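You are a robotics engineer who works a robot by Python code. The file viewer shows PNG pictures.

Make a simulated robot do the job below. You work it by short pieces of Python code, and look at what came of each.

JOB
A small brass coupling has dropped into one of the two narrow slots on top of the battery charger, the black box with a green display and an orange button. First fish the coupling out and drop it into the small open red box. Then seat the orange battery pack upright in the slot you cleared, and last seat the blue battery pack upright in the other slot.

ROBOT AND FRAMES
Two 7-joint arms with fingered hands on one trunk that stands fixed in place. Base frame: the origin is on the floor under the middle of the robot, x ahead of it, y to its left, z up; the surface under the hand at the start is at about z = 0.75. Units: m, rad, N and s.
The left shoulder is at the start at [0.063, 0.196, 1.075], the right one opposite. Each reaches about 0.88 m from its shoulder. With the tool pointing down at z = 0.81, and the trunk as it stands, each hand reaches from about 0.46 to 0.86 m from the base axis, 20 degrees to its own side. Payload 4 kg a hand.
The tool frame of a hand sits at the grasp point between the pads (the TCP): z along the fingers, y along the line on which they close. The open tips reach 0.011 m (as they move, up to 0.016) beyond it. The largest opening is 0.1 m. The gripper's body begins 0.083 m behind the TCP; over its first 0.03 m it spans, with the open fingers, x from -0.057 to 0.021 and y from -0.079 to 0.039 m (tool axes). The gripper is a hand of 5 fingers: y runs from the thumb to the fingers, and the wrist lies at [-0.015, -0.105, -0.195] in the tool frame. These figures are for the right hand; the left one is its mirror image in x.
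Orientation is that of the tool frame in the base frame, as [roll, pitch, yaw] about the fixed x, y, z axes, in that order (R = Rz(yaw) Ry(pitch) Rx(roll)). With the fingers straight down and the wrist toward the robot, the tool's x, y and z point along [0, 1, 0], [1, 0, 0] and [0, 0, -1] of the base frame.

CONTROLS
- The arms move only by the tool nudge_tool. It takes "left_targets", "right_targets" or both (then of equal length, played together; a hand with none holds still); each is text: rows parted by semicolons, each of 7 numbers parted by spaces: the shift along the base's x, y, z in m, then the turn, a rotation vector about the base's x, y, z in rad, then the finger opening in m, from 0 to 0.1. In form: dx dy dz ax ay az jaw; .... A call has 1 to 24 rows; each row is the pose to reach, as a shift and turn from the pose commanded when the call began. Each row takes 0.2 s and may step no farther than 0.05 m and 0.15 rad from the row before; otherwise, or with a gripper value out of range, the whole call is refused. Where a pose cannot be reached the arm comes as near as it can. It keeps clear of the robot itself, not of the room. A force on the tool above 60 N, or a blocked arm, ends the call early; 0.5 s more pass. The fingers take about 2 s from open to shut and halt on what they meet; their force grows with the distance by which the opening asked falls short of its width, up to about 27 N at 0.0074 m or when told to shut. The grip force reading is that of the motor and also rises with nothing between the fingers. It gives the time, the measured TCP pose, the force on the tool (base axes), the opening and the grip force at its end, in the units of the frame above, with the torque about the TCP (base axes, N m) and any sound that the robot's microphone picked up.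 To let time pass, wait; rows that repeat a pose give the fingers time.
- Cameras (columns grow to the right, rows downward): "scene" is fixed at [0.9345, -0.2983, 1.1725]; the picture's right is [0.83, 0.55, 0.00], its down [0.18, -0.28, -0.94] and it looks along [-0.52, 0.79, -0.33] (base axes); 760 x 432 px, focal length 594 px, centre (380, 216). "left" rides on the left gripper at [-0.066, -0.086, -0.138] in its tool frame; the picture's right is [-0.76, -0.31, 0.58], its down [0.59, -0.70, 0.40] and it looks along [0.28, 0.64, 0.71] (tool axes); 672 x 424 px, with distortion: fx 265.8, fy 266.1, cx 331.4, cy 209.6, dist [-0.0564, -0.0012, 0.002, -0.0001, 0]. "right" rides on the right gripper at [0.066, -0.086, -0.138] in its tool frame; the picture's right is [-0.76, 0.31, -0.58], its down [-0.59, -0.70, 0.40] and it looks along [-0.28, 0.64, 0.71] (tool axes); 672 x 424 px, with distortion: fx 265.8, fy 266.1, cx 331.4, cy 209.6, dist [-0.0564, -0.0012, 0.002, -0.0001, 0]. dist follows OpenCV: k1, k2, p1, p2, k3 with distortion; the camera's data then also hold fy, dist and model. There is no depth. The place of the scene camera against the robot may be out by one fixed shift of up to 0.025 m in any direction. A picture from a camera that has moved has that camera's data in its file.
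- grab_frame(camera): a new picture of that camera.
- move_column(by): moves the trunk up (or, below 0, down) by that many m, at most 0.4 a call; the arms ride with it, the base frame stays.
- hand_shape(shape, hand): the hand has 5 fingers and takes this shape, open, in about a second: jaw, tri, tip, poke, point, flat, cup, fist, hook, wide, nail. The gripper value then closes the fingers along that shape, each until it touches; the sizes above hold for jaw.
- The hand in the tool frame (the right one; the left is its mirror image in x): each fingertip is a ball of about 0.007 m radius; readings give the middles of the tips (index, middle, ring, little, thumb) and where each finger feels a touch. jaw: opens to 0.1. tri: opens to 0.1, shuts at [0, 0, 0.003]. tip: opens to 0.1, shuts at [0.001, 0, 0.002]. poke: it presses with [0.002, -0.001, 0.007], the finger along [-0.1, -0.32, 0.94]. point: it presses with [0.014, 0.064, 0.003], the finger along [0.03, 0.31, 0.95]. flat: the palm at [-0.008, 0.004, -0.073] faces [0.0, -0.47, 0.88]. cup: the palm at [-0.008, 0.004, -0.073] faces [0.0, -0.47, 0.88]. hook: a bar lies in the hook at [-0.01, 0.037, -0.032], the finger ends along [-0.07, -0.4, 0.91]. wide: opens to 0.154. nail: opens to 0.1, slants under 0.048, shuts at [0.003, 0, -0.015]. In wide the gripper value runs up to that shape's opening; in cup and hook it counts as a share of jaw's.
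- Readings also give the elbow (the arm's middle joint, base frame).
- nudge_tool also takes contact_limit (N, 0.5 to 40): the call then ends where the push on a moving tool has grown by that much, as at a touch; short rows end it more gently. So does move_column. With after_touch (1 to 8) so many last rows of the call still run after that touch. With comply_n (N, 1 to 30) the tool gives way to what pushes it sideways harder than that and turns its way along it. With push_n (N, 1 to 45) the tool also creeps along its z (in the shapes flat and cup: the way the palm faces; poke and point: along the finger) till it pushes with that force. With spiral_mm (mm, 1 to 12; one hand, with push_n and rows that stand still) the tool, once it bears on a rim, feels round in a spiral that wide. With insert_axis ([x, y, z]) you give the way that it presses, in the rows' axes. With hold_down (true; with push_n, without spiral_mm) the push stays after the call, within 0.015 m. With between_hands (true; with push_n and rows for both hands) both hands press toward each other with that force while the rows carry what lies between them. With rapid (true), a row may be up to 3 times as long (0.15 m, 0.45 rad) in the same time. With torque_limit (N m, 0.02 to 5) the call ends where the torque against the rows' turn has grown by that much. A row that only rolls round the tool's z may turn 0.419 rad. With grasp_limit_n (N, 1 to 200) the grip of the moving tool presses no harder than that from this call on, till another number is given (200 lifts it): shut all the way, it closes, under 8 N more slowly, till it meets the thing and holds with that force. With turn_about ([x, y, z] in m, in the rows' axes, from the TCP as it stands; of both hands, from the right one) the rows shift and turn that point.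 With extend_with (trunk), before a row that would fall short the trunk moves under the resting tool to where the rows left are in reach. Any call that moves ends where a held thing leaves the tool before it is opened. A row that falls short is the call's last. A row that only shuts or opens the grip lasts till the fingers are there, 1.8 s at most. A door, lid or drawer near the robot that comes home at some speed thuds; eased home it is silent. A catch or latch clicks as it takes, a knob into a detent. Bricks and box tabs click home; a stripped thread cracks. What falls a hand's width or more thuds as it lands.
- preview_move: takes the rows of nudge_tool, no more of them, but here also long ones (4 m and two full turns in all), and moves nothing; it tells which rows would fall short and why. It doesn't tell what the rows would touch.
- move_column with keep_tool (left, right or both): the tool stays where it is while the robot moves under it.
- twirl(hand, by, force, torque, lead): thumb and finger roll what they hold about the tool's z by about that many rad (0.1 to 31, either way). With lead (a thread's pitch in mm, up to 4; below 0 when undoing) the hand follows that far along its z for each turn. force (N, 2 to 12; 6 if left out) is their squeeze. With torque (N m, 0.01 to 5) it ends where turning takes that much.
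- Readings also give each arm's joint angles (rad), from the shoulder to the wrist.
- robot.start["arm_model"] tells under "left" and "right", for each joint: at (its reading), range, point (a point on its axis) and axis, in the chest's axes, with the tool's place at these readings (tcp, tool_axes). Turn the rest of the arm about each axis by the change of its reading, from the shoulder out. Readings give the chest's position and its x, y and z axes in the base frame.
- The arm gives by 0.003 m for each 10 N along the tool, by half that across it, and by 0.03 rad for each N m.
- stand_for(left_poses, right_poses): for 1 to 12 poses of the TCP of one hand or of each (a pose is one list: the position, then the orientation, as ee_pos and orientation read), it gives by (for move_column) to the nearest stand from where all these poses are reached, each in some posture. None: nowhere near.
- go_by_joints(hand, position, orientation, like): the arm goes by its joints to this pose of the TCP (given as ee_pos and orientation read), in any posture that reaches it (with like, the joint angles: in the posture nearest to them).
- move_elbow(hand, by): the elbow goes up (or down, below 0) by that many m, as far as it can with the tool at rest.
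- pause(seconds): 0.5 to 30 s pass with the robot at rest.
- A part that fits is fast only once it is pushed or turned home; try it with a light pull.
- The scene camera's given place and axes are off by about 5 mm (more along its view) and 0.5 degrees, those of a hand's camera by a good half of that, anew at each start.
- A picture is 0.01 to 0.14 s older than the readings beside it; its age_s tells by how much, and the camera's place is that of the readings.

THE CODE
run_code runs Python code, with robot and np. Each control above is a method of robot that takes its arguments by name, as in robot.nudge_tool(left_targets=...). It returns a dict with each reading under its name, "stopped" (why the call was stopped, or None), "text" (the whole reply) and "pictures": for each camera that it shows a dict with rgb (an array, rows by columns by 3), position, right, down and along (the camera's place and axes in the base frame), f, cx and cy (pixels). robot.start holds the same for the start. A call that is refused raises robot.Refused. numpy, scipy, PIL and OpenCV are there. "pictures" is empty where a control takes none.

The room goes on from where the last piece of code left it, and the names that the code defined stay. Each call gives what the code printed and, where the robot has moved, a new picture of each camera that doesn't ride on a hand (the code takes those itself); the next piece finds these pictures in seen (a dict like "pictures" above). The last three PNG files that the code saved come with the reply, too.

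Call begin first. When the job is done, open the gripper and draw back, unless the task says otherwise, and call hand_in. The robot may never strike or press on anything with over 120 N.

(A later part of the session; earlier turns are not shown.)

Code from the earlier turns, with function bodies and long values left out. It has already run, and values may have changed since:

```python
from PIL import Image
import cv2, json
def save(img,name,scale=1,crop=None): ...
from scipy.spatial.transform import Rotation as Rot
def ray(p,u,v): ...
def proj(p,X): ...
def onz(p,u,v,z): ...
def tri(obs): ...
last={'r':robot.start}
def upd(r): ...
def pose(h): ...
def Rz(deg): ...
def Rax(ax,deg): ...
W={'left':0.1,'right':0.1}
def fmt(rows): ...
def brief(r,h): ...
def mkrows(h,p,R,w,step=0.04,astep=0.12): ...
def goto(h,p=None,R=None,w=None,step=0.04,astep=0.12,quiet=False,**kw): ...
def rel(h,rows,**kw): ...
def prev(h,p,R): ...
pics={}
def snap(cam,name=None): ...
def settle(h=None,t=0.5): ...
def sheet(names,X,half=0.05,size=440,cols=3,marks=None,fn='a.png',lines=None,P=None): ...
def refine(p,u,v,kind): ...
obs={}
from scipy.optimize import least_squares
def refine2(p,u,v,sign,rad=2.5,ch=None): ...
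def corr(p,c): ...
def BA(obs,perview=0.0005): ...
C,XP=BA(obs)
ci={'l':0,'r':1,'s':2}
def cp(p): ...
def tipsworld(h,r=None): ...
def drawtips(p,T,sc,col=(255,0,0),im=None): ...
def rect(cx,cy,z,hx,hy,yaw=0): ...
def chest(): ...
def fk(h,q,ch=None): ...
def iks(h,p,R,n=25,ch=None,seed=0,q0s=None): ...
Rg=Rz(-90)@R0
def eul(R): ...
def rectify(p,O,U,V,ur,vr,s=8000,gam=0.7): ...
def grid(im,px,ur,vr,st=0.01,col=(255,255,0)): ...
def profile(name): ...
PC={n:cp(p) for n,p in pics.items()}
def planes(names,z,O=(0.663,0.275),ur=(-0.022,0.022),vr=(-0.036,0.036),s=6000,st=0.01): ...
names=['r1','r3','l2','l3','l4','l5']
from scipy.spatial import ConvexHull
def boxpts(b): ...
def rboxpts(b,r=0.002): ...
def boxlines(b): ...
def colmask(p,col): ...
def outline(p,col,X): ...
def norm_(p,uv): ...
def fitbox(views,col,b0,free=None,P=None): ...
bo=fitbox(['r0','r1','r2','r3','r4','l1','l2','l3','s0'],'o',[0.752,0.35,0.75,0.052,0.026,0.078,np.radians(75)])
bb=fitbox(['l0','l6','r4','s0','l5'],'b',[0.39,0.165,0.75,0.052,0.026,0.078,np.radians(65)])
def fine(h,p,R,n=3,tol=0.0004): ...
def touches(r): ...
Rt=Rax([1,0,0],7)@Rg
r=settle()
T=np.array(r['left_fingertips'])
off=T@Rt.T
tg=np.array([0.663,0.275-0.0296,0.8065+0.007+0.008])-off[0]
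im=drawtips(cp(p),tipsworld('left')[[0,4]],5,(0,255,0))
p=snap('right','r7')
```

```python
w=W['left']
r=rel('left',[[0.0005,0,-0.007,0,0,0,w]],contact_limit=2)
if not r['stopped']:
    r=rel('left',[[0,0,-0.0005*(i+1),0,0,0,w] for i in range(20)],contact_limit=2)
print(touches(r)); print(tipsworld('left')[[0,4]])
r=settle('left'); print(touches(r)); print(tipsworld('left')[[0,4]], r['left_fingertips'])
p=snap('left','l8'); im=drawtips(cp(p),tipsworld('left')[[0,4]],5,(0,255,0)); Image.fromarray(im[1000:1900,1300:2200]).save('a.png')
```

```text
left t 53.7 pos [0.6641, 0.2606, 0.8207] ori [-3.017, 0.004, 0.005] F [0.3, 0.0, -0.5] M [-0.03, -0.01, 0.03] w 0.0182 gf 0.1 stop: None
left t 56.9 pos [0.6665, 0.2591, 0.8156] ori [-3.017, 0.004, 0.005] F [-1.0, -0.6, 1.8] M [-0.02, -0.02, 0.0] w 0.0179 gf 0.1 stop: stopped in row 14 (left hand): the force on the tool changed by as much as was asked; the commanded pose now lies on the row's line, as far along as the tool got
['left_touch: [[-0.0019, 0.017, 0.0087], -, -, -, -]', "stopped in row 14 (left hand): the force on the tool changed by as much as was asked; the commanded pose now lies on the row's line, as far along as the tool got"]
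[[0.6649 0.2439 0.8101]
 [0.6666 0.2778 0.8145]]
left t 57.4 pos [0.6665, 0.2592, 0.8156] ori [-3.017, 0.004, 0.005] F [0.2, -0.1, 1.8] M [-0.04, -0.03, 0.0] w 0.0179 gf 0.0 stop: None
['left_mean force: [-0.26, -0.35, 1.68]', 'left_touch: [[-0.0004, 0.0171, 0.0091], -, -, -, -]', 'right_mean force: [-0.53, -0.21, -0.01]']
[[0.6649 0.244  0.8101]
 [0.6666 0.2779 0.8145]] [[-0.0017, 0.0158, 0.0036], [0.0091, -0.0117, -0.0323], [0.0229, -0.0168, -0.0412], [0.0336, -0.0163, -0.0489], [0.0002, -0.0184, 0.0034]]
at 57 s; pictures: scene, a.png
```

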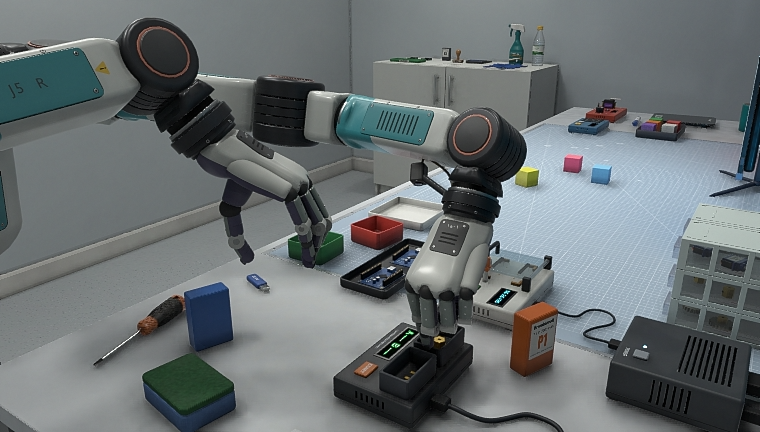

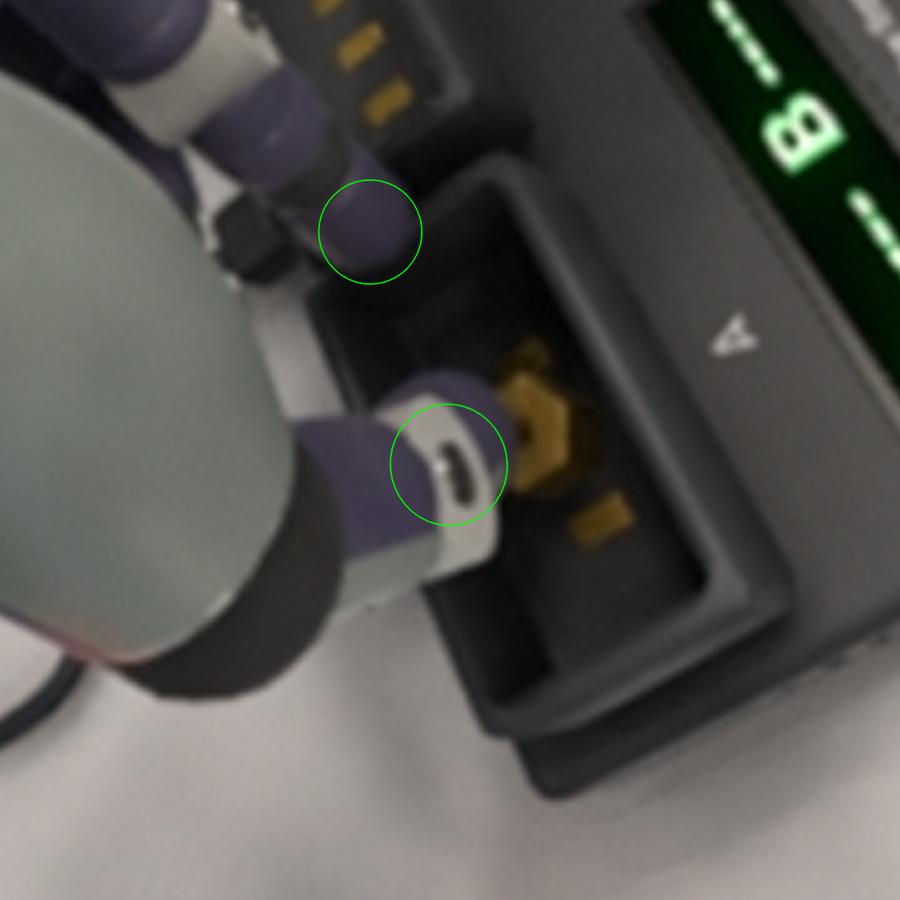

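```python
r=rel('left',[[0,0,0.008,0,0,0,w]])
# add label features
def refine3(p,u,v,kind,rad):
    im=np.asarray(p['rgb']).astype(np.float32)
    u0,v0=int(u)-40,int(v)-40
    M=np.array([[4,0,-4*u0],[0,4,-4*v0]],float)
    up=cv2.warpAffine(im,M,(320,320),flags=cv2.INTER_CUBIC)
    yy,xx=np.mgrid[:320,:320]; xx=xx/4+u0; yy=yy/4+v0
    for it in range(4):
        m=(xx-u)**2+(yy-v)**2<rad**2
        if kind=='gold': s_=(up[...,0]-up[...,2])[m]
        elif kind=='white': s_=up.mean(2)[m]; s_=s_-np.median(s_)
        elif kind=='green': s_=(up[...,1])[m]; s_=s_-np.percentile(s_,20)
        w_=np.clip(s_-0.35*s_.max(),0,None)
        if w_.sum()<=0: return None
        u=(w_*xx[m]).sum()/w_.sum(); v=(w_*yy[m]).sum()/w_.sum()
    return u,v
PC={n:cp(p) for n,p in pics.items()}
lab={'A':tri([(PC['l3'],532.5,310),(PC['r1'],66.5,179),(PC['l5'],426.5,285.5)])[0],'B':tri([(PC['l3'],589.5,233.5),(PC['r1'],139,226),(PC['l5'],392.5,222)])[0]}
for k,X in lab.items():
    for n in ['r1','r2','r3','r4','l2','l3','l4','l5','l6','l7','l8']:
        uv=proj(PC[n],X)[0]; d=np.dot(X-PC[n]['position'],PC[n]['along'])
        o=refine3(PC[n],*uv,'white',0.006*266/d)
        if o and np.hypot(*(np.array(o)-uv))<4: obs.setdefault('lab'+k,{})[n]=o
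for k in ['b1','b2','b3','a1','btn','cpl']:
    for n in ['l6','l7','l8','r4']:
        if (n=='r4' and k not in('btn','cpl')) or (k=='cpl' and n=='l8') or (k=='b3' and n in('l7','l8')): continue
        uv=proj(PC[n],XP[k])[0]
        o=refine(PC[n],*uv,k) if k in('btn','cpl') else refine3(PC[n],*uv,'gold',6.5)
        print(n,k,np.round(np.array(o)-uv,1))
        if np.hypot(*(np.array(o)-uv))<4: obs[k][n]=o
print({k:list(v) for k,v in obs.items()})
```

```text
left t 58.1 pos [0.666, 0.2601, 0.8223] ori [-3.017, 0.004, 0.005] F [0.6, 0.2, 0.4] M [0.03, 0.0, -0.02] w 0.0179 gf 0.0 stop: None
l6 b1 [0.1 0.8]
l7 b1 [0.7 0.2]
l8 b1 [ 0.8 -0.8]
l6 b2 [0.3 0.7]
l7 b2 [0.7 0.2]
l8 b2 [ 0.9 -0.8]
l6 b3 [0.2 0.8]
l6 a1 [0.5 0.2]
l7 a1 [ 1.3 -0.4]
l8 a1 [ 1.4 -1.5]
l6 btn [0.1 0.8]
l7 btn [0.7 0.4]
l8 btn [ 1.1 -0.9]
r4 btn [-0.8  0.2]
l6 cpl [0.1 0.8]
l7 cpl [0.7 0.3]
r4 cpl [-1.2  0. ]
{'cpl': ['r0', 'r1', 'r2', 'r3', 'l2', 'l3', 'l4', 'l5', 'l1', 's0', 'l6', 'l7', 'r4'], 'b1': ['r0', 'r1', 'r2', 'r3', 'l2', 'l3', 'l4', 'l5', 'l6', 'l7', 'l8'], 'b2': ['r0', 'r1', 'r2', 'r3', 'l2', 'l3', 'l4', 'l5', 'l6', 'l7', 'l8'], 'b3': ['r0', 'r1', 'r2', 'r3', 'l2', 'l3', 'l4', 'l5', 'l6'], 'btn': ['r0', 'r1', 'r2', 'r3', 'l2', 'l3', 'l4', 'l5', 'l1', 'l0', 's0', 'l6', 'l7', 'l8', 'r4'], 'a3': ['r0', 'r1', 'r3', 'l2', 'l3', 'l4'], 'a1': ['r3', 'l2', 'l3', 'l4', 'l5', 'l6', 'l7', 'l8'], 'sw': ['r0', 'l1', 'l4', 'l5'], 'h1': ['r0', 'r1', 'r3', 'l1', 'l2', 'l3', 'l4'], 'h2': ['r0', 'r1', 'r3', 'l1', 'l2', 'l3', 'l4'], 'led': ['r0', 'r1', 'r2', 'r3', 'l0', 'l1', 'l4', 's0'], 'labA': ['r1', 'r2', 'r3', 'r4', 'l2', 'l3', 'l4', 'l5', 'l6', 'l7', 'l8'], 'labB': ['r1', 'r2', 'r3', 'r4', 'l2', 'l3', 'l4', 'l5', 'l6', 'l7', 'l8']}
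at 58 s; pictures: scene
```

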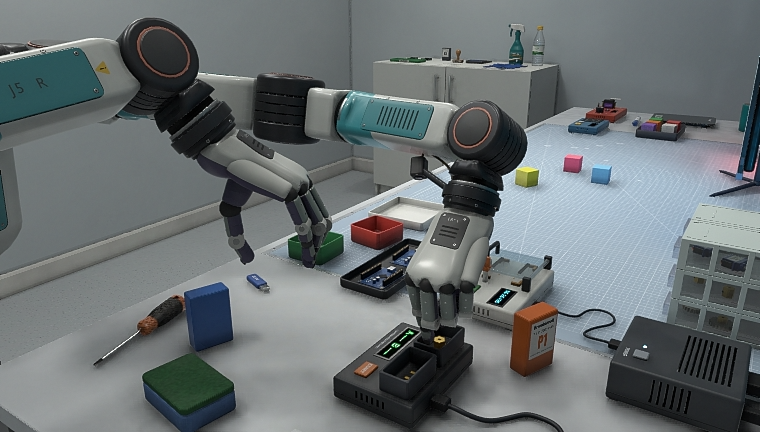

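```python
def BA(obs,pv=(0.0005,0.0015),anchor=None):
    keys=[k for k in obs if len(obs[k])>1]
    views=sorted({n for k in keys for n in obs[k] if n[0]!='s'})
    X0=np.array([tri([(cp(pics[n]),*uv) for n,uv in obs[k].items()])[0] for k in keys])
    def f(x):
        C=x[:18].reshape(3,6); V=x[18:18+6*len(views)].reshape(-1,6); X=x[18+6*len(views):].reshape(-1,3)
        P={n:corr(pics[n],C[ci[n[0]]]+V[i]) for i,n in enumerate(views)}; P['s0']=corr(pics['s0'],C[2])
        res=[]
        for k,Xk in zip(keys,X):
            for n,uv in obs[k].items(): res+=list((proj(P[n],Xk)[0]-uv)/0.2)
        res+=list((C[:2]/np.array([.003]*3+[.005]*3)).ravel())+list(C[2]/np.array([.015]*3+[.008]*3))
        res+=list((V/np.array([pv[0]]*3+[pv[1]]*3)).ravel())
        if anchor: res.append((X[keys.index('cpl'),2]-anchor)/0.0003)
        return np.array(res)
    sol=least_squares(f,np.r_[C.ravel(),np.zeros(6*len(views)),X0.ravel()],loss='soft_l1',x_scale=0.001,max_nfev=30)
    x=sol.x; Cn=x[:18].reshape(3,6); X=x[18+6*len(views):].reshape(-1,3); V=x[18:18+6*len(views)].reshape(-1,6)
    print('rms',np.sqrt(np.mean(sol.fun**2)),'max',np.abs(sol.fun).max()); print(Cn); print('V sd',V.std(0))
    for k,Xk in zip(keys,X): print(k,Xk)
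    return Cn,dict(zip(keys,X)),dict(zip(views,V))
C,XP,V=BA(obs,anchor=0.7982)
PC={n:(corr(p,C[ci[n[0]]]+V[n]) if n in V else cp(p)) for n,p in pics.items()}
names=['r1','r3','l2','l3','l4','l5']
Image.fromarray(np.vstack([planes(names,0.8045),planes(names,0.785)])).save('a.png')
im=drawtips(PC['l8'],[pics['l8']['tcp']+pics['l8']['R']@t for t in T[[0,4]]],5,(0,255,0)); Image.fromarray(im[1000:1900,1300:2200]).save('b.png')
```

```text
rms 0.7286356303107002 max 4.282036939785172
[[-0.0011  0.0002  0.0061  0.0027  0.0067  0.0027]
 [ 0.0009  0.0036 -0.0011  0.0013  0.0018 -0.0017]
 [ 0.0173 -0.002   0.0112 -0.0009  0.003  -0.0011]]
V sd [0.0005 0.0003 0.0002 0.0008 0.0008 0.0007]
cpl [0.6631 0.2754 0.7982]
b1 [0.6628 0.2156 0.7861]
b2 [0.6628 0.2036 0.7862]
b3 [0.6628 0.1917 0.7861]
btn [0.6129 0.1946 0.7836]
a3 [0.663  0.2635 0.7853]
a1 [0.6629 0.2872 0.7849]
sw [0.6608 0.015  0.8034]
h1 [0.7288 0.0259 0.7952]
h2 [0.7289 0.0048 0.795 ]
led [0.8715 0.3876 0.8014]
labA [0.636  0.2753 0.7818]
labB [0.636  0.2036 0.7822]
at 58 s; pictures: a.png, b.png
```

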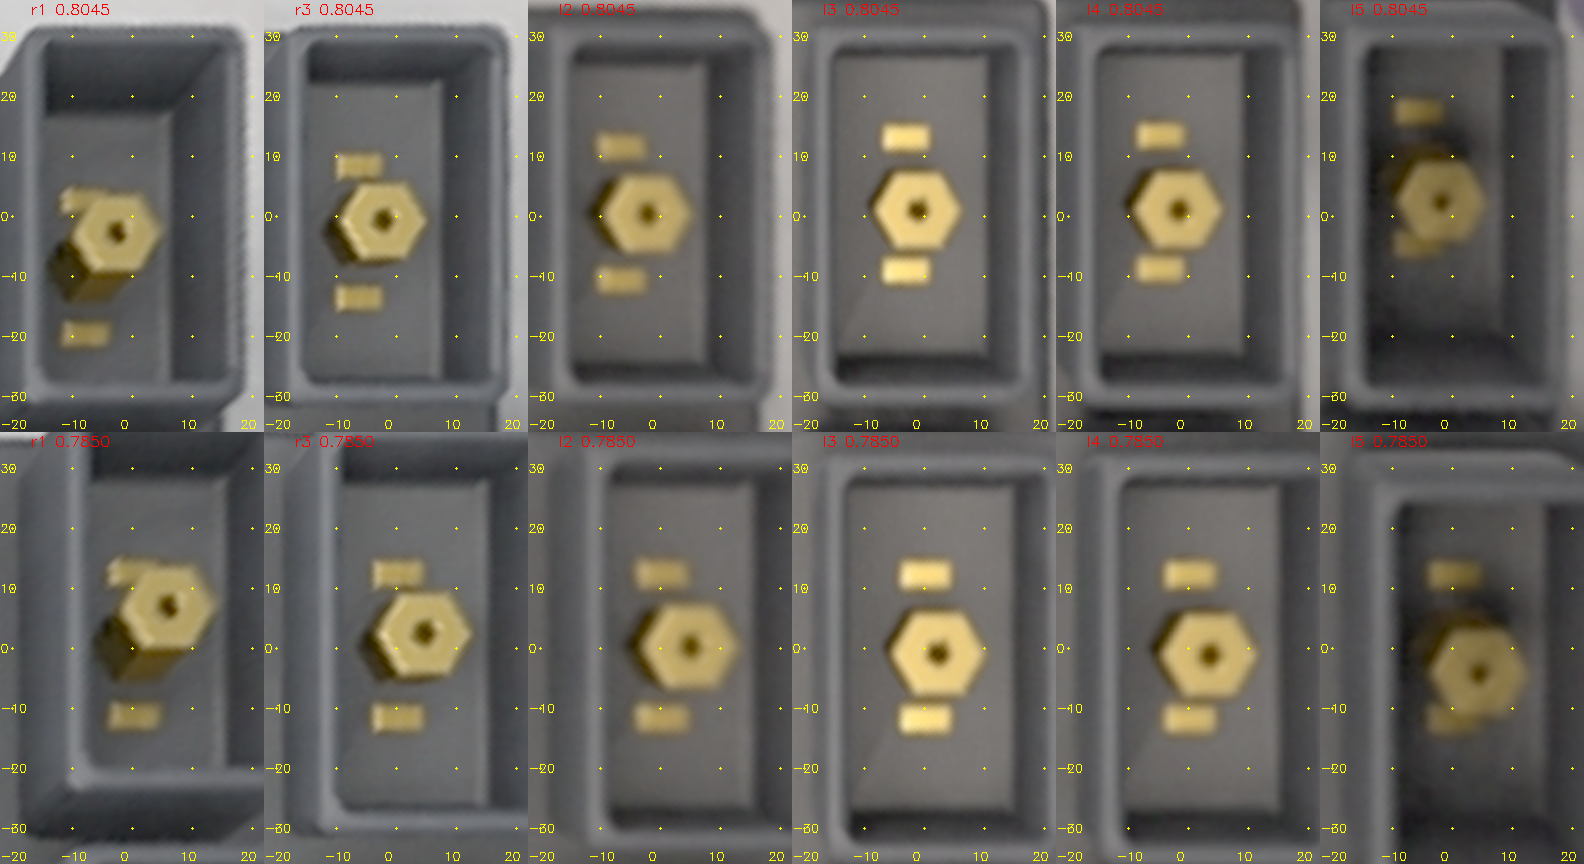

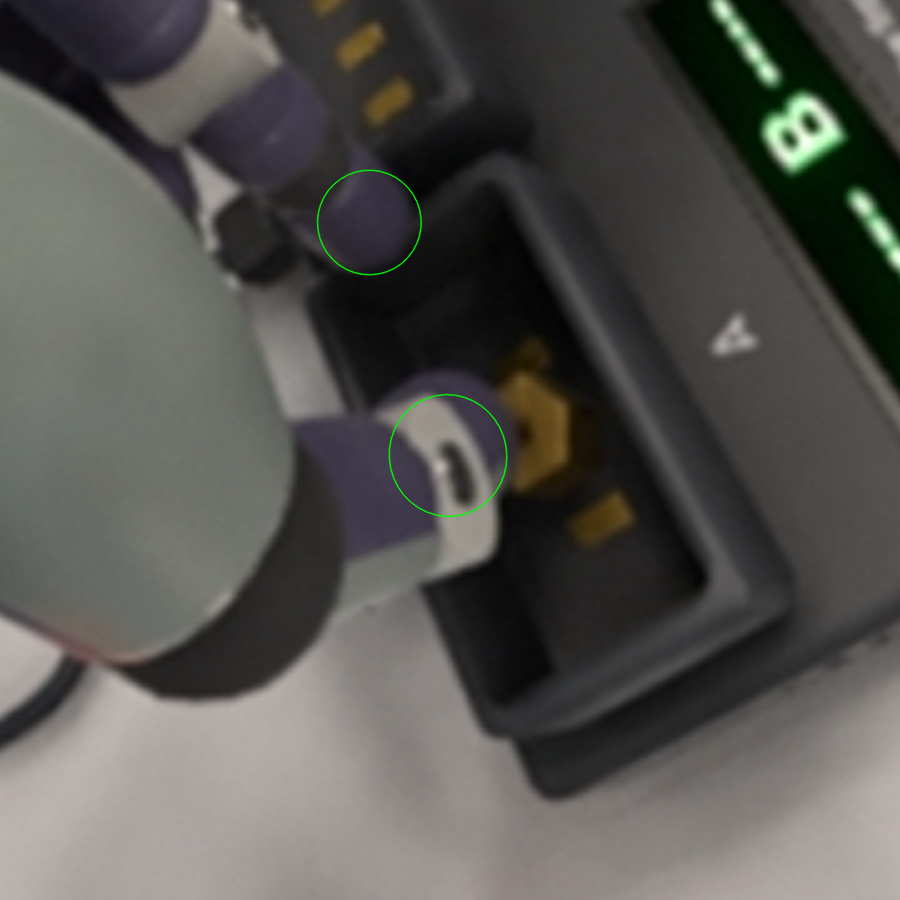

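```python
def locate(p,keys=('b1','b2','b3','a1','btn','labA','labB'),verbose=True):
    q=cp(p); o={}
    for k in keys:
        uv=proj(q,XP[k])[0]; d=np.dot(XP[k]-q['position'],q['along'])
        if not(10<uv[0]<660 and 10<uv[1]<414): continue
        try:
            r_=refine(q,*uv,k) if k=='btn' else refine3(q,*uv,'white' if k.startswith('lab') else 'gold',(0.006 if k.startswith('lab') else 0.0058)*266/d)
        except Exception: r_=None
        if r_ and np.hypot(*(np.array(r_)-uv))<3.5: o[k]=np.array(r_)
    def f(v):
        qq=corr(q,v); return np.r_[np.concatenate([(proj(qq,XP[k])[0]-o[k])/0.2 for k in o]),v[:3]/0.0007,v[3:]/0.001]
    s_=least_squares(f,np.zeros(6),loss='soft_l1',x_scale=0.001); qq=corr(q,s_.x)
    Rc=np.stack([q['right'],q['down'],q['along']],1); Rn=np.stack([qq['right'],qq['down'],qq['along']],1)
    if verbose: print('used',list(o),'res',np.abs(s_.fun[:-6]).max().round(1))
    # tcp as seen by the camera
    t=qq['position']+Rn@np.linalg.solve(Rc,p['tcp']-q['position'])
    qq['tcp_vis']=t
    if verbose: print('tcp read',p['tcp'],'tcp vis',t)
    return qq
Tt=np.array([[-0.001,0.0153,0.0033],[0,-0.0167,0.003]])
def look(name,fn='a.png'):
    p=snap('left',name); q=locate(p,('b1','b2','btn','labA','labB')); PC[name]=q
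    tw=q['tcp_vis']+Tt@p['R'].T; print('tips rel coupling top',(tw-XP['cpl'])*1000)
    im=drawtips(q,tw,5,(0,255,0)); im=(255*(im/255.)**0.65).astype(np.uint8); Image.fromarray(im[1000:1900,1300:2200]).save(fn)
goto('left',[0.6637,0.2745,0.828],Rt)
r=goto('left',[0.6637,0.2745,0.812],Rt,step=0.002,contact_limit=2); r=settle('left'); print(touches(r))
look('l9')
```

```text
left t 58.8 pos [0.6651, 0.2731, 0.8288] ori [-3.021, -0.001, -0.003] F [-0.7, 0.2, -0.3] M [0.03, 0.02, 0.02] w 0.0231 gf 0.1 stop: None
left t 61.1 pos [0.6628, 0.2752, 0.8113] ori [-3.021, -0.001, -0.003] F [-0.7, -0.2, 1.2] M [-0.01, 0.02, 0.01] w 0.0231 gf 0.0 stop: None
left t 61.6 pos [0.6626, 0.2748, 0.8113] ori [-3.021, -0.001, -0.003] F [-0.3, -0.6, -0.4] M [0.0, 0.05, 0.01] w 0.0231 gf 0.2 stop: None
['left_mean force: [0.09, 0.01, 0.52]', 'right_mean force: [-0.12, 0.29, -0.01]']
used ['b1', 'b2', 'btn', 'labA', 'labB'] res 1.1
tcp read [0.6626 0.2748 0.8113] tcp vis [0.6627 0.2745 0.8117]
tips rel coupling top [[ -1.461  -15.6814   8.3573]
 [ -0.3699  16.047   12.5058]]
at 62 s; pictures: scene, a.png
```

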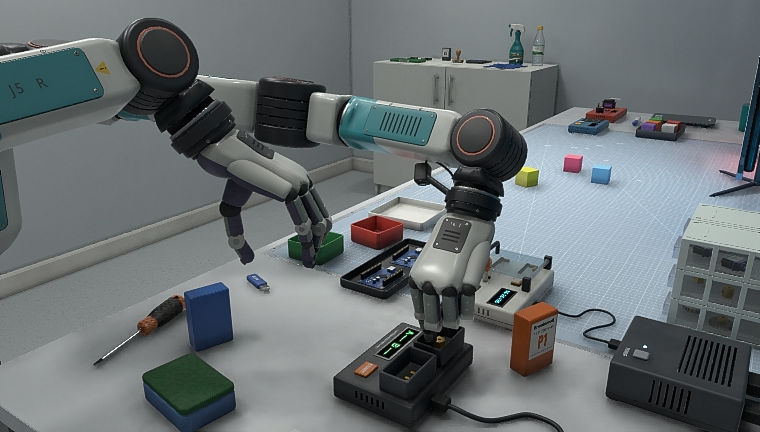

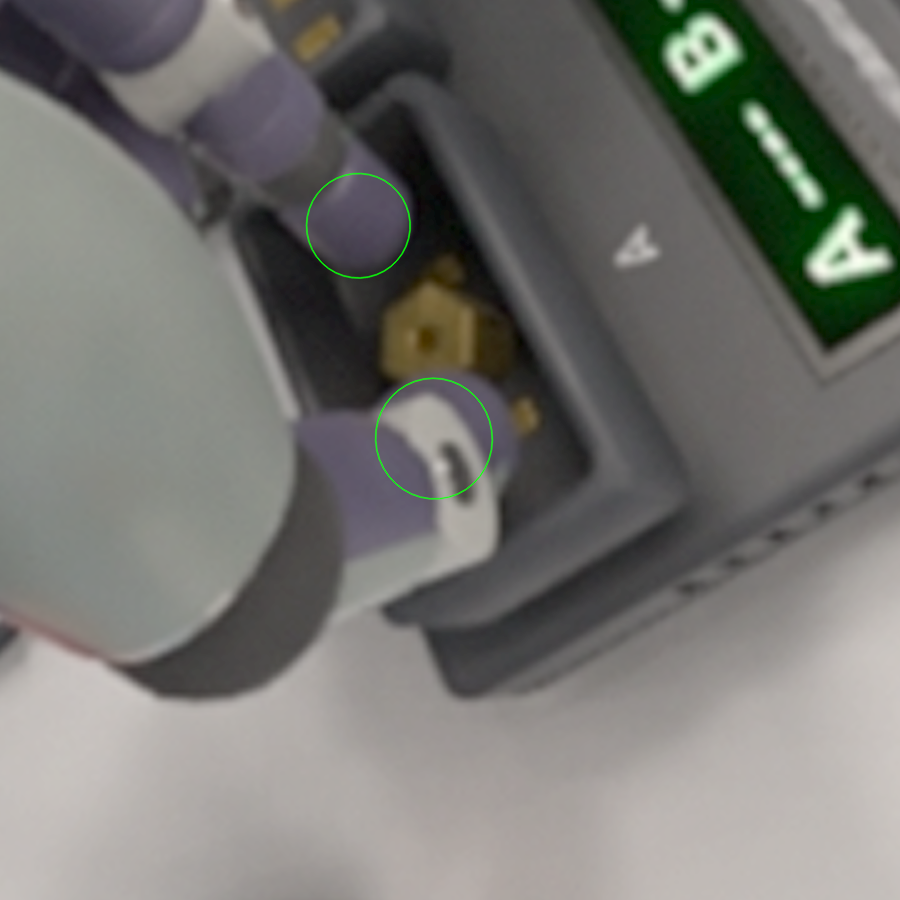

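```python
print(last['r']['left_fingertips'])
rows=[[0.0006*min(1,(i+1)/5),-0.0013*min(1,max(0,i-2)/8),-0.001*(i+1),0,0,0,w] for i in range(14)]
r=rel('left',rows,contact_limit=2); print(touches(r)); r=settle('left'); print(touches(r)); print(r['left_fingertips'])
look('l10')
save(snap('scene')['rgb'],'b.png',6,(380,280,500,380))
```

```text
[[-0.0009, 0.0165, 0.0027], [0.0091, -0.0117, -0.0323], [0.0229, -0.0168, -0.0412], [0.0336, -0.0163, -0.0489], [0.0002, -0.0184, 0.0034]]
left t 65.1 pos [0.6634, 0.2749, 0.7994] ori [-3.021, -0.001, -0.003] F [0.7, 0.8, 0.2] M [-0.01, 0.0, 0.02] w 0.0249 gf 0.0 stop: stopped in row 14 (left hand): the force on the tool changed by as much as was asked; the commanded pose now lies on the row's line, as far along as the tool got
['left_touch: [[-0.0022, 0.0263, -0.0108], -, -, -, -]', "stopped in row 14 (left hand): the force on the tool changed by as much as was asked; the commanded pose now lies on the row's line, as far along as the tool got"]
left t 65.6 pos [0.6634, 0.2745, 0.7995] ori [-3.021, -0.001, -0.003] F [0.2, 0.0, -0.2] M [-0.01, 0.0, 0.01] w 0.0219 gf 14.0 stop: None
['left_mean force: [-0.09, 0.17, 0.14]', 'right_mean force: [0.56, -0.14, -0.08]']
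[[-0.004, 0.0063, 0.0006], [0.009, -0.0129, -0.0351], [0.0221, -0.0186, -0.0438], [0.0323, -0.0174, -0.052], [-0.0022, -0.003, -0.0013]]
used ['b1', 'b2', 'btn', 'labA', 'labB'] res 5.1
tcp read [0.6634 0.2745 0.7995] tcp vis [0.6642 0.2747 0.7995]
tips rel coupling top [[  0.0545 -15.4295  -3.7878]
 [  1.1456  16.2989   0.3607]]
at 66 s; pictures: scene, a.png, b.png
```

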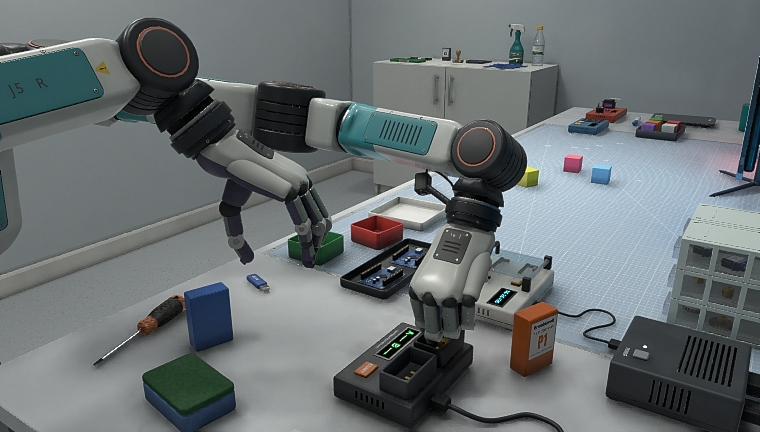

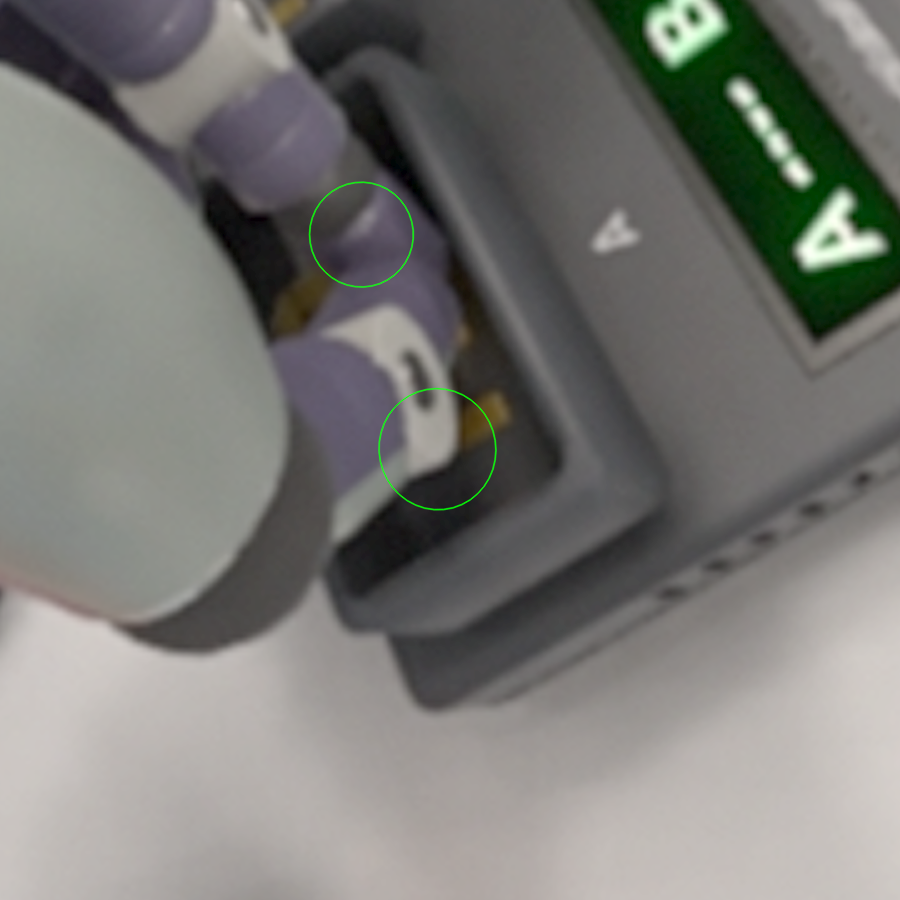

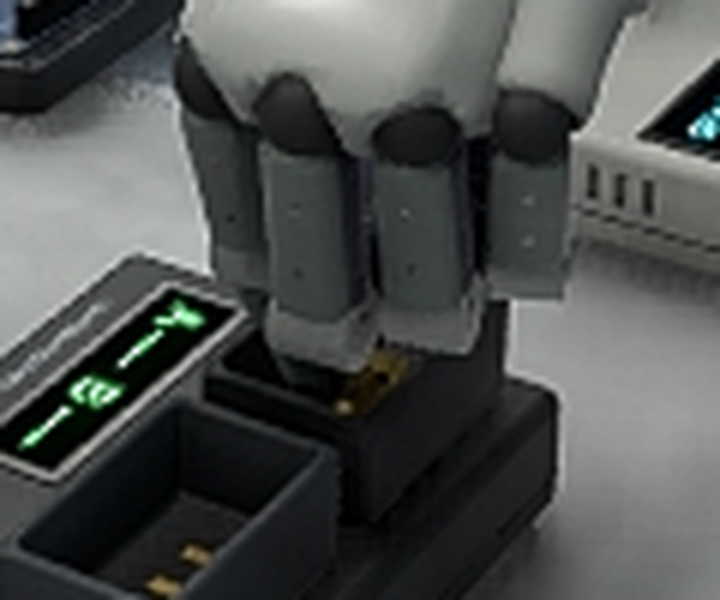

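```python
print(last['r']['text'])
r=rel('left',[[0,0,0.005*(i+1),0,0,0,w] for i in range(8)]); print(touches(r),r['left_fingertips']); r=settle('left'); print(touches(r),r['left_fingertips'])
look('l11')
p=snap('scene','s1'); p=snap('right','r8'); PC['s1']=cp(pics['s1']); PC['r8']=cp(pics['r8'])
sheet(['l11','s1','r8'],[0.663,0.275,0.797],0.04,P=PC,fn='b.png',size=480)
```

```text
time_s: 65.6
left_ee_pos: [0.6634, 0.2745, 0.7995]
left_orientation: [-3.021, -0.001, -0.003]
left_ft_force: [0.2, 0.0, -0.2]
left_mean force: [-0.09, 0.17, 0.14]
left_moment: [-0.01, 0.0, 0.01]
left_width: 0.0219
left_finger_force: 14.0
left_shape: tip
left_fingertips: [[-0.004, 0.0063, 0.0006], [0.009, -0.0129, -0.0351], [0.0221, -0.0186, -0.0438], [0.0323, -0.0174, -0.052], [-0.0022, -0.003, -0.0013]]
left_joint angles: [1.534, 0.6, -1.335, 0.742, 1.897, -1.487, -1.478]
left_elbow: [0.3571, 0.3655, 1.0204]
right_ee_pos: [0.5307, 0.1513, 0.9212]
right_orientation: [3.14, -0.009, 2.268]
right_ft_force: [-0.5, 0.0, 0.4]
right_mean force: [0.56, -0.14, -0.08]
right_moment: [0.0, -0.01, 0.01]
right_width: 0.0511
right_finger_force: 0.1
right_shape: jaw
right_fingertips: [[0.0059, 0.0327, 0.0037], [-0.0111, 0.0326, 0.0041], [-0.0282, 0.0325, 0.0006], [-0.0428, 0.0342, -0.0122], [0.0003, -0.0323, 0.0027]]
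right_joint angles: [1.723, 0.218, -1.431, 1.712, 1.127, -1.255, 0.845]
right_elbow: [0.4033, -0.2417, 1.076]
trunk travel left (down, up): [-0.268, 0.479]
chest position: [0.0451, -0.0004, 1.0707]
chest axes: [[0.9888, 0.0003, -0.1491], [-0.0003, 1.0, -0.0001], [0.1491, 0.0002, 0.9888]]
left t 66.4 pos [0.6633, 0.2729, 0.8002] ori [-3.021, -0.003, -0.005] F [0.0, 2.4, 1.0] M [-0.01, 0.01, -0.02] w 0.0227 gf 0.0 stop: stopped in row 2 (left hand): the held thing left the tool; the commanded pose is now the measured one
['left_touch: [[-0.0021, 0.0237, -0.0094], -, -, -, -]', 'stopped in row 2 (left hand): the held thing left the tool; the commanded pose is now the measured one'] [[-0.0009, 0.0145, 0.0031], [0.0083, -0.0117, -0.0334], [0.0235, -0.017, -0.0434], [0.033, -0.0173, -0.0511], [-0.0003, -0.0179, 0.0016]]
left t 66.9 pos [0.6628, 0.2746, 0.8] ori [-3.023, -0.001, -0.003] F [-0.9, 0.1, 0.6] M [-0.04, 0.01, -0.01] w 0.02 gf 0.1 stop: None
['left_mean force: [-0.14, 0.75, 1.36]', 'left_touch: [[-0.0005, 0.0252, -0.0112], -, -, -, -]', 'right_mean force: [0.06, -0.24, -0.06]'] [[0.0001, 0.0168, 0.0038], [0.0094, -0.0113, -0.0313], [0.0248, -0.017, -0.0406], [0.0326, -0.0163, -0.0485], [-0.0004, -0.0167, 0.0026]]
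used ['b1', 'b2', 'btn', 'labA', 'labB'] res 4.5
tcp read [0.6628 0.2746 0.8   ] tcp vis [0.6614 0.2739 0.8001]
tips rel coupling top [[ -2.7586 -16.3247  -3.1833]
 [ -1.6675  15.4119   0.9017]]
at 67 s; pictures: scene, a.png, b.png
```

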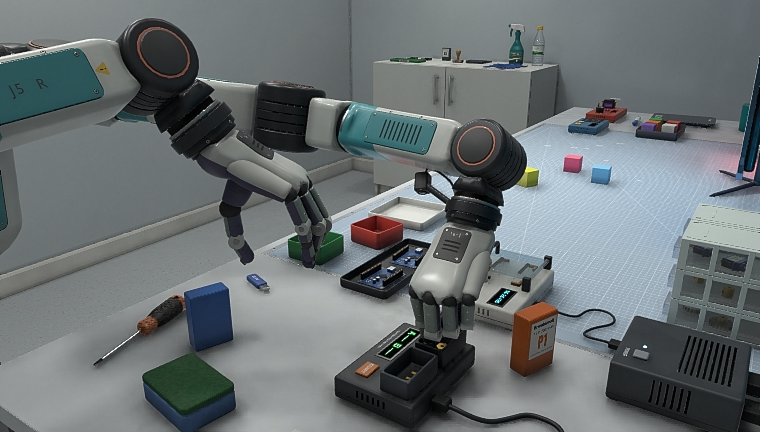

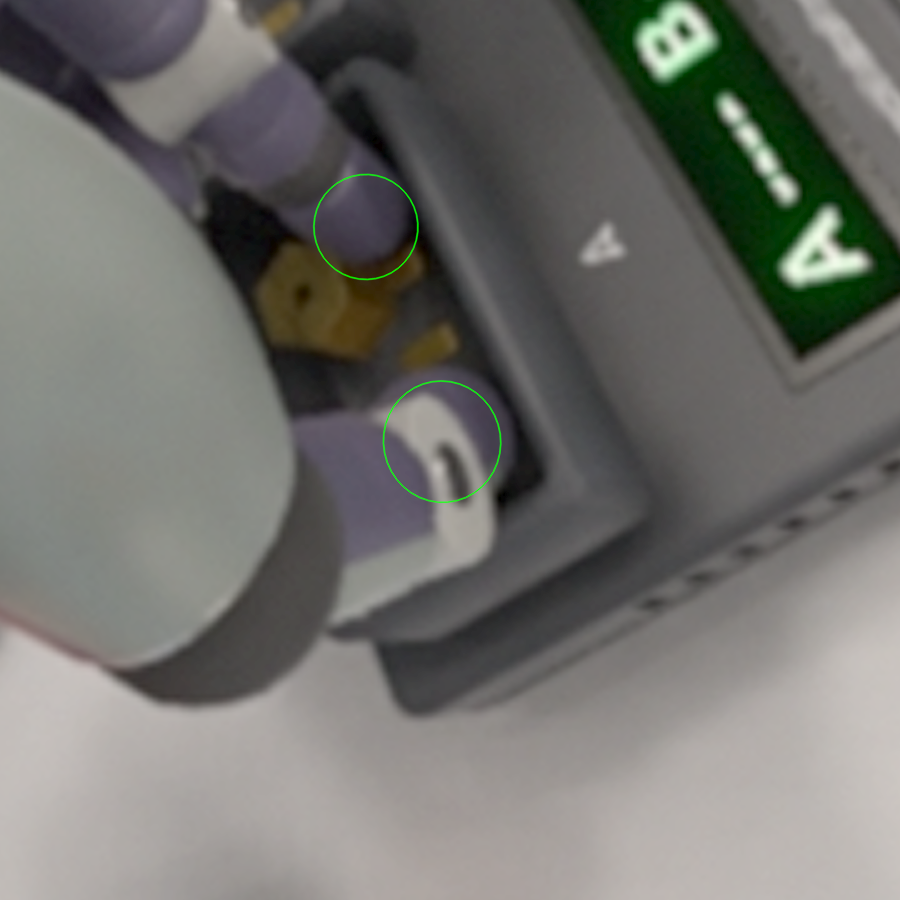

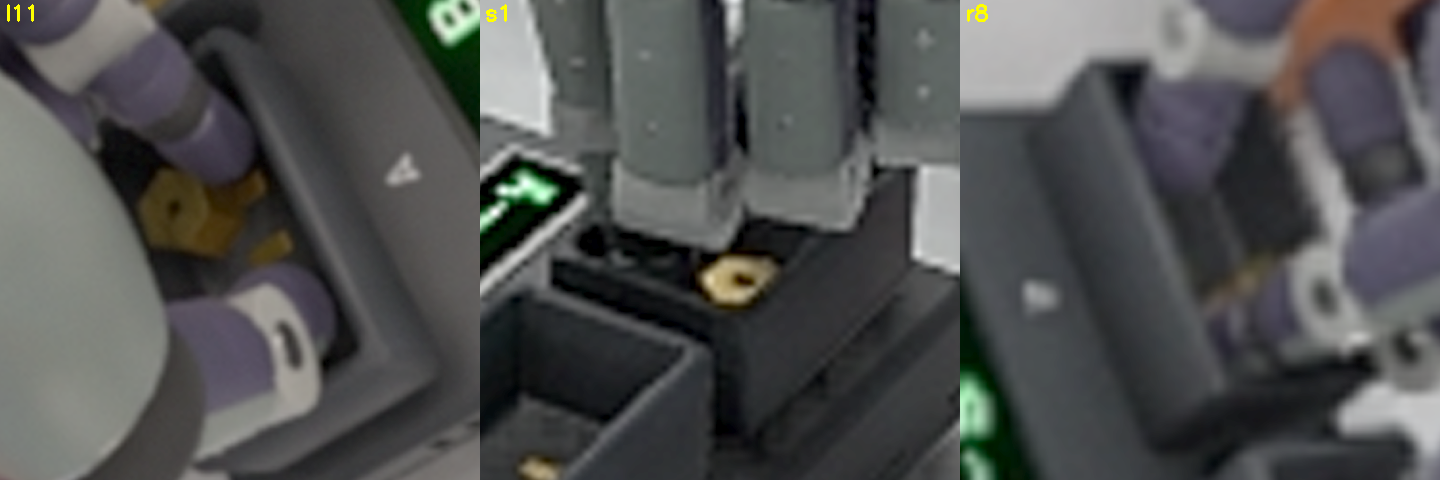

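```python
r=rel('left',[[0,0.0012,0.001,0,0,0,w]]+[[0,0.0012,0.005*(i+1),0,0,0,w] for i in range(8)]); print(touches(r),r['left_fingertips']); r=settle('left'); print(touches(r),r['left_fingertips'])
if r['left_ee_pos'][2]>0.83:
    goto('left',[0.69,0.26,0.86],Rt); settle()
    p=snap('left','l12'); PC['l12']=locate(p)
    p=snap('scene','s1'); p=snap('right','r8'); PC['s1']=cp(pics['s1']); PC['r8']=cp(pics['r8'])
    sheet(['l12','s1','r8'],[0.663,0.275,0.797],0.04,P=PC,fn='b.png',size=480)
    Image.fromarray(planes(['l12','s1','r8'],0.7982,O=(0.663,0.2754),s=10000,st=0.005)).save('a.png')
```

```text
left t 69.0 pos [0.6626, 0.277, 0.8395] ori [-3.021, -0.001, -0.003] F [0.4, 0.0, 0.4] M [0.01, -0.01, 0.0] w 0.0193 gf 0.0 stop: None
[] [[-0.0001, 0.0159, 0.0032], [0.0094, -0.0113, -0.0313], [0.0248, -0.017, -0.0406], [0.0326, -0.0163, -0.0485], [-0.0004, -0.0167, 0.0026]]
left t 69.5 pos [0.6626, 0.2769, 0.8392] ori [-3.021, -0.001, -0.003] F [0.0, 0.6, -0.1] M [0.0, 0.02, -0.03] w 0.0193 gf 0.0 stop: None
['left_mean force: [0.11, -0.03, 0.17]', 'right_mean force: [0.07, -0.17, 0.08]'] [[-0.0001, 0.0159, 0.0032], [0.0094, -0.0113, -0.0313], [0.0248, -0.017, -0.0406], [0.0326, -0.0163, -0.0485], [-0.0004, -0.0167, 0.0026]]
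left t 70.2 pos [0.6898, 0.2589, 0.8563] ori [-3.025, 0.004, -0.001] F [0.6, 1.5, -0.5] M [-0.03, -0.02, 0.01] w 0.0193 gf 0.0 stop: None
used ['b1', 'b2', 'b3', 'a1', 'btn', 'labA', 'labB'] res 2.5
tcp read [0.6903 0.2562 0.8577] tcp vis [0.6899 0.2563 0.8571]
at 71 s; pictures: scene, b.png, a.png
```

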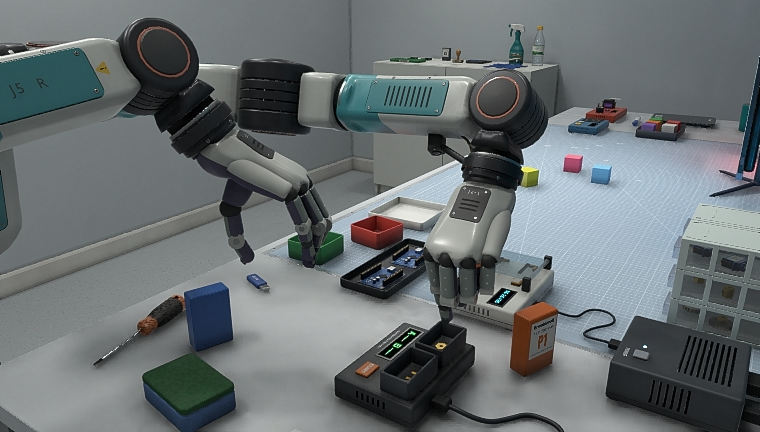

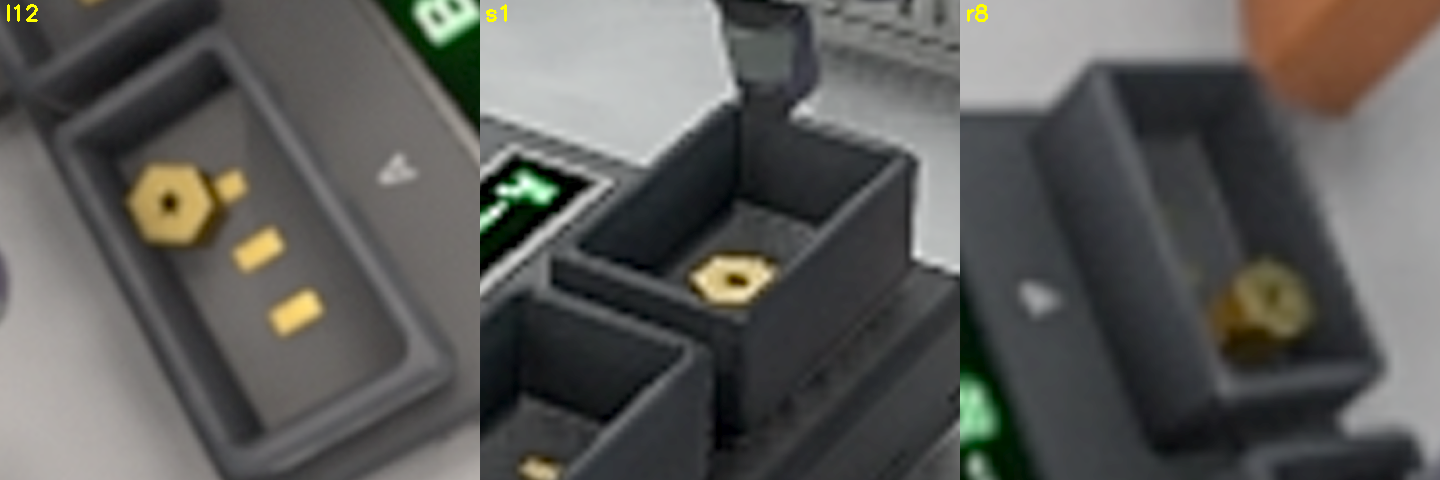

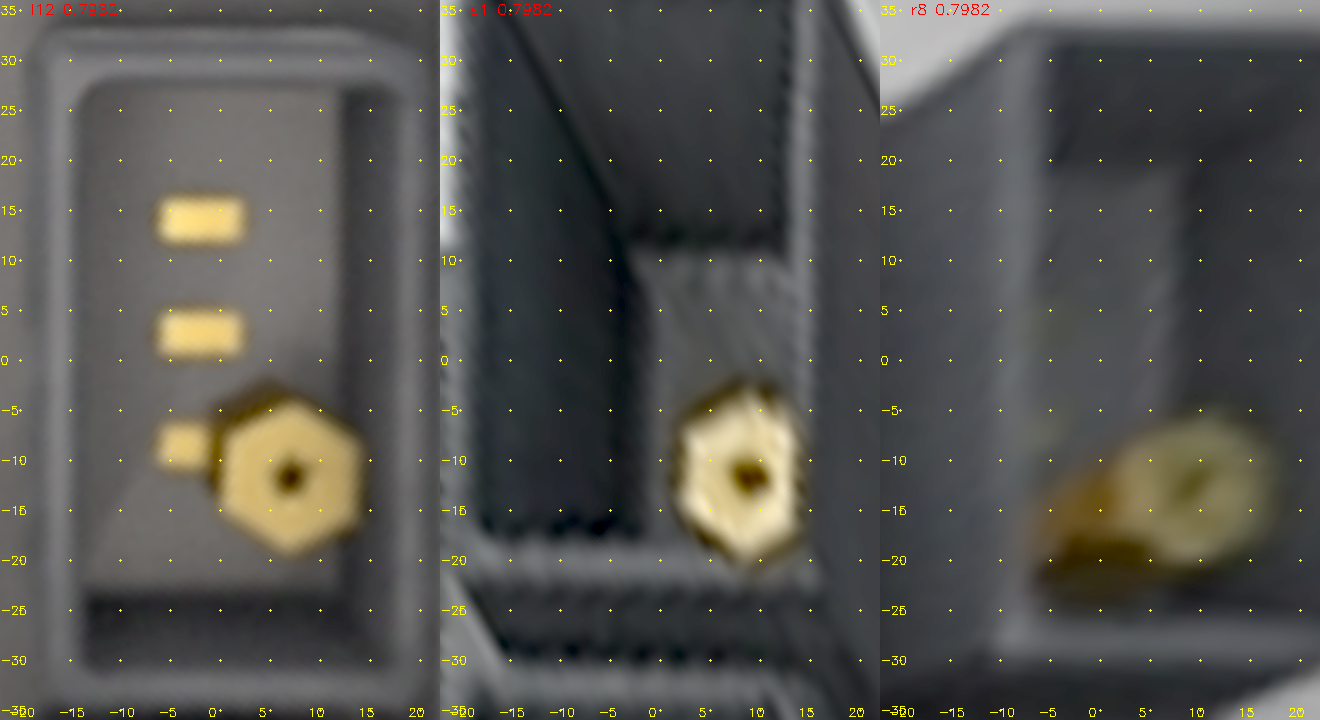

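```python
print(tri([(PC['l12'],*proj(PC['l12'],[0.670,0.2637,0.7982])[0]),(PC['s1'],*proj(PC['s1'],[0.672,0.2639,0.7982])[0]),(PC['r8'],*proj(PC['r8'],[0.6725,0.2628,0.7982])[0])]))
goto('left',[0.668,0.265,0.87],Rg,grasp_limit_n=4)
r=upd(robot.hand_shape(shape='poke',hand='left')); r=settle('left'); print(r['left_fingertips'])
p=snap('left','l13'); PC['l13']=locate(p)
im=drawtips(PC['l13'],tipsworld('left'),2,(0,255,0)); Image.fromarray(im).save('a.png')
```

```text
(array([0.6714, 0.2633, 0.7983]), [0.0014, 0.0008, 0.001])
left t 71.5 pos [0.6685, 0.2648, 0.8732] ori [-3.141, 0.003, -0.002] F [0.1, -1.1, -0.8] M [0.01, -0.01, 0.03] w 0.0193 gf 0.0 stop: None
left t 73.7 pos [0.6686, 0.2675, 0.871] ori [-3.14, 0.003, 0.003] F [-0.4, -0.5, -0.3] M [0.01, -0.02, -0.05] w 0.0001 gf 0.0 stop: None
[[-0.0029, 0.0018, -0.0003], [0.0088, -0.0119, -0.033], [0.0233, -0.0169, -0.041], [0.0342, -0.0162, -0.048], [-0.0063, -0.0027, -0.0393]]
used ['b1', 'b2', 'b3', 'a1', 'btn', 'labA', 'labB'] res 2.2
tcp read [0.6686 0.2675 0.871 ] tcp vis [0.6681 0.2671 0.8705]
at 74 s; pictures: scene, a.png
```

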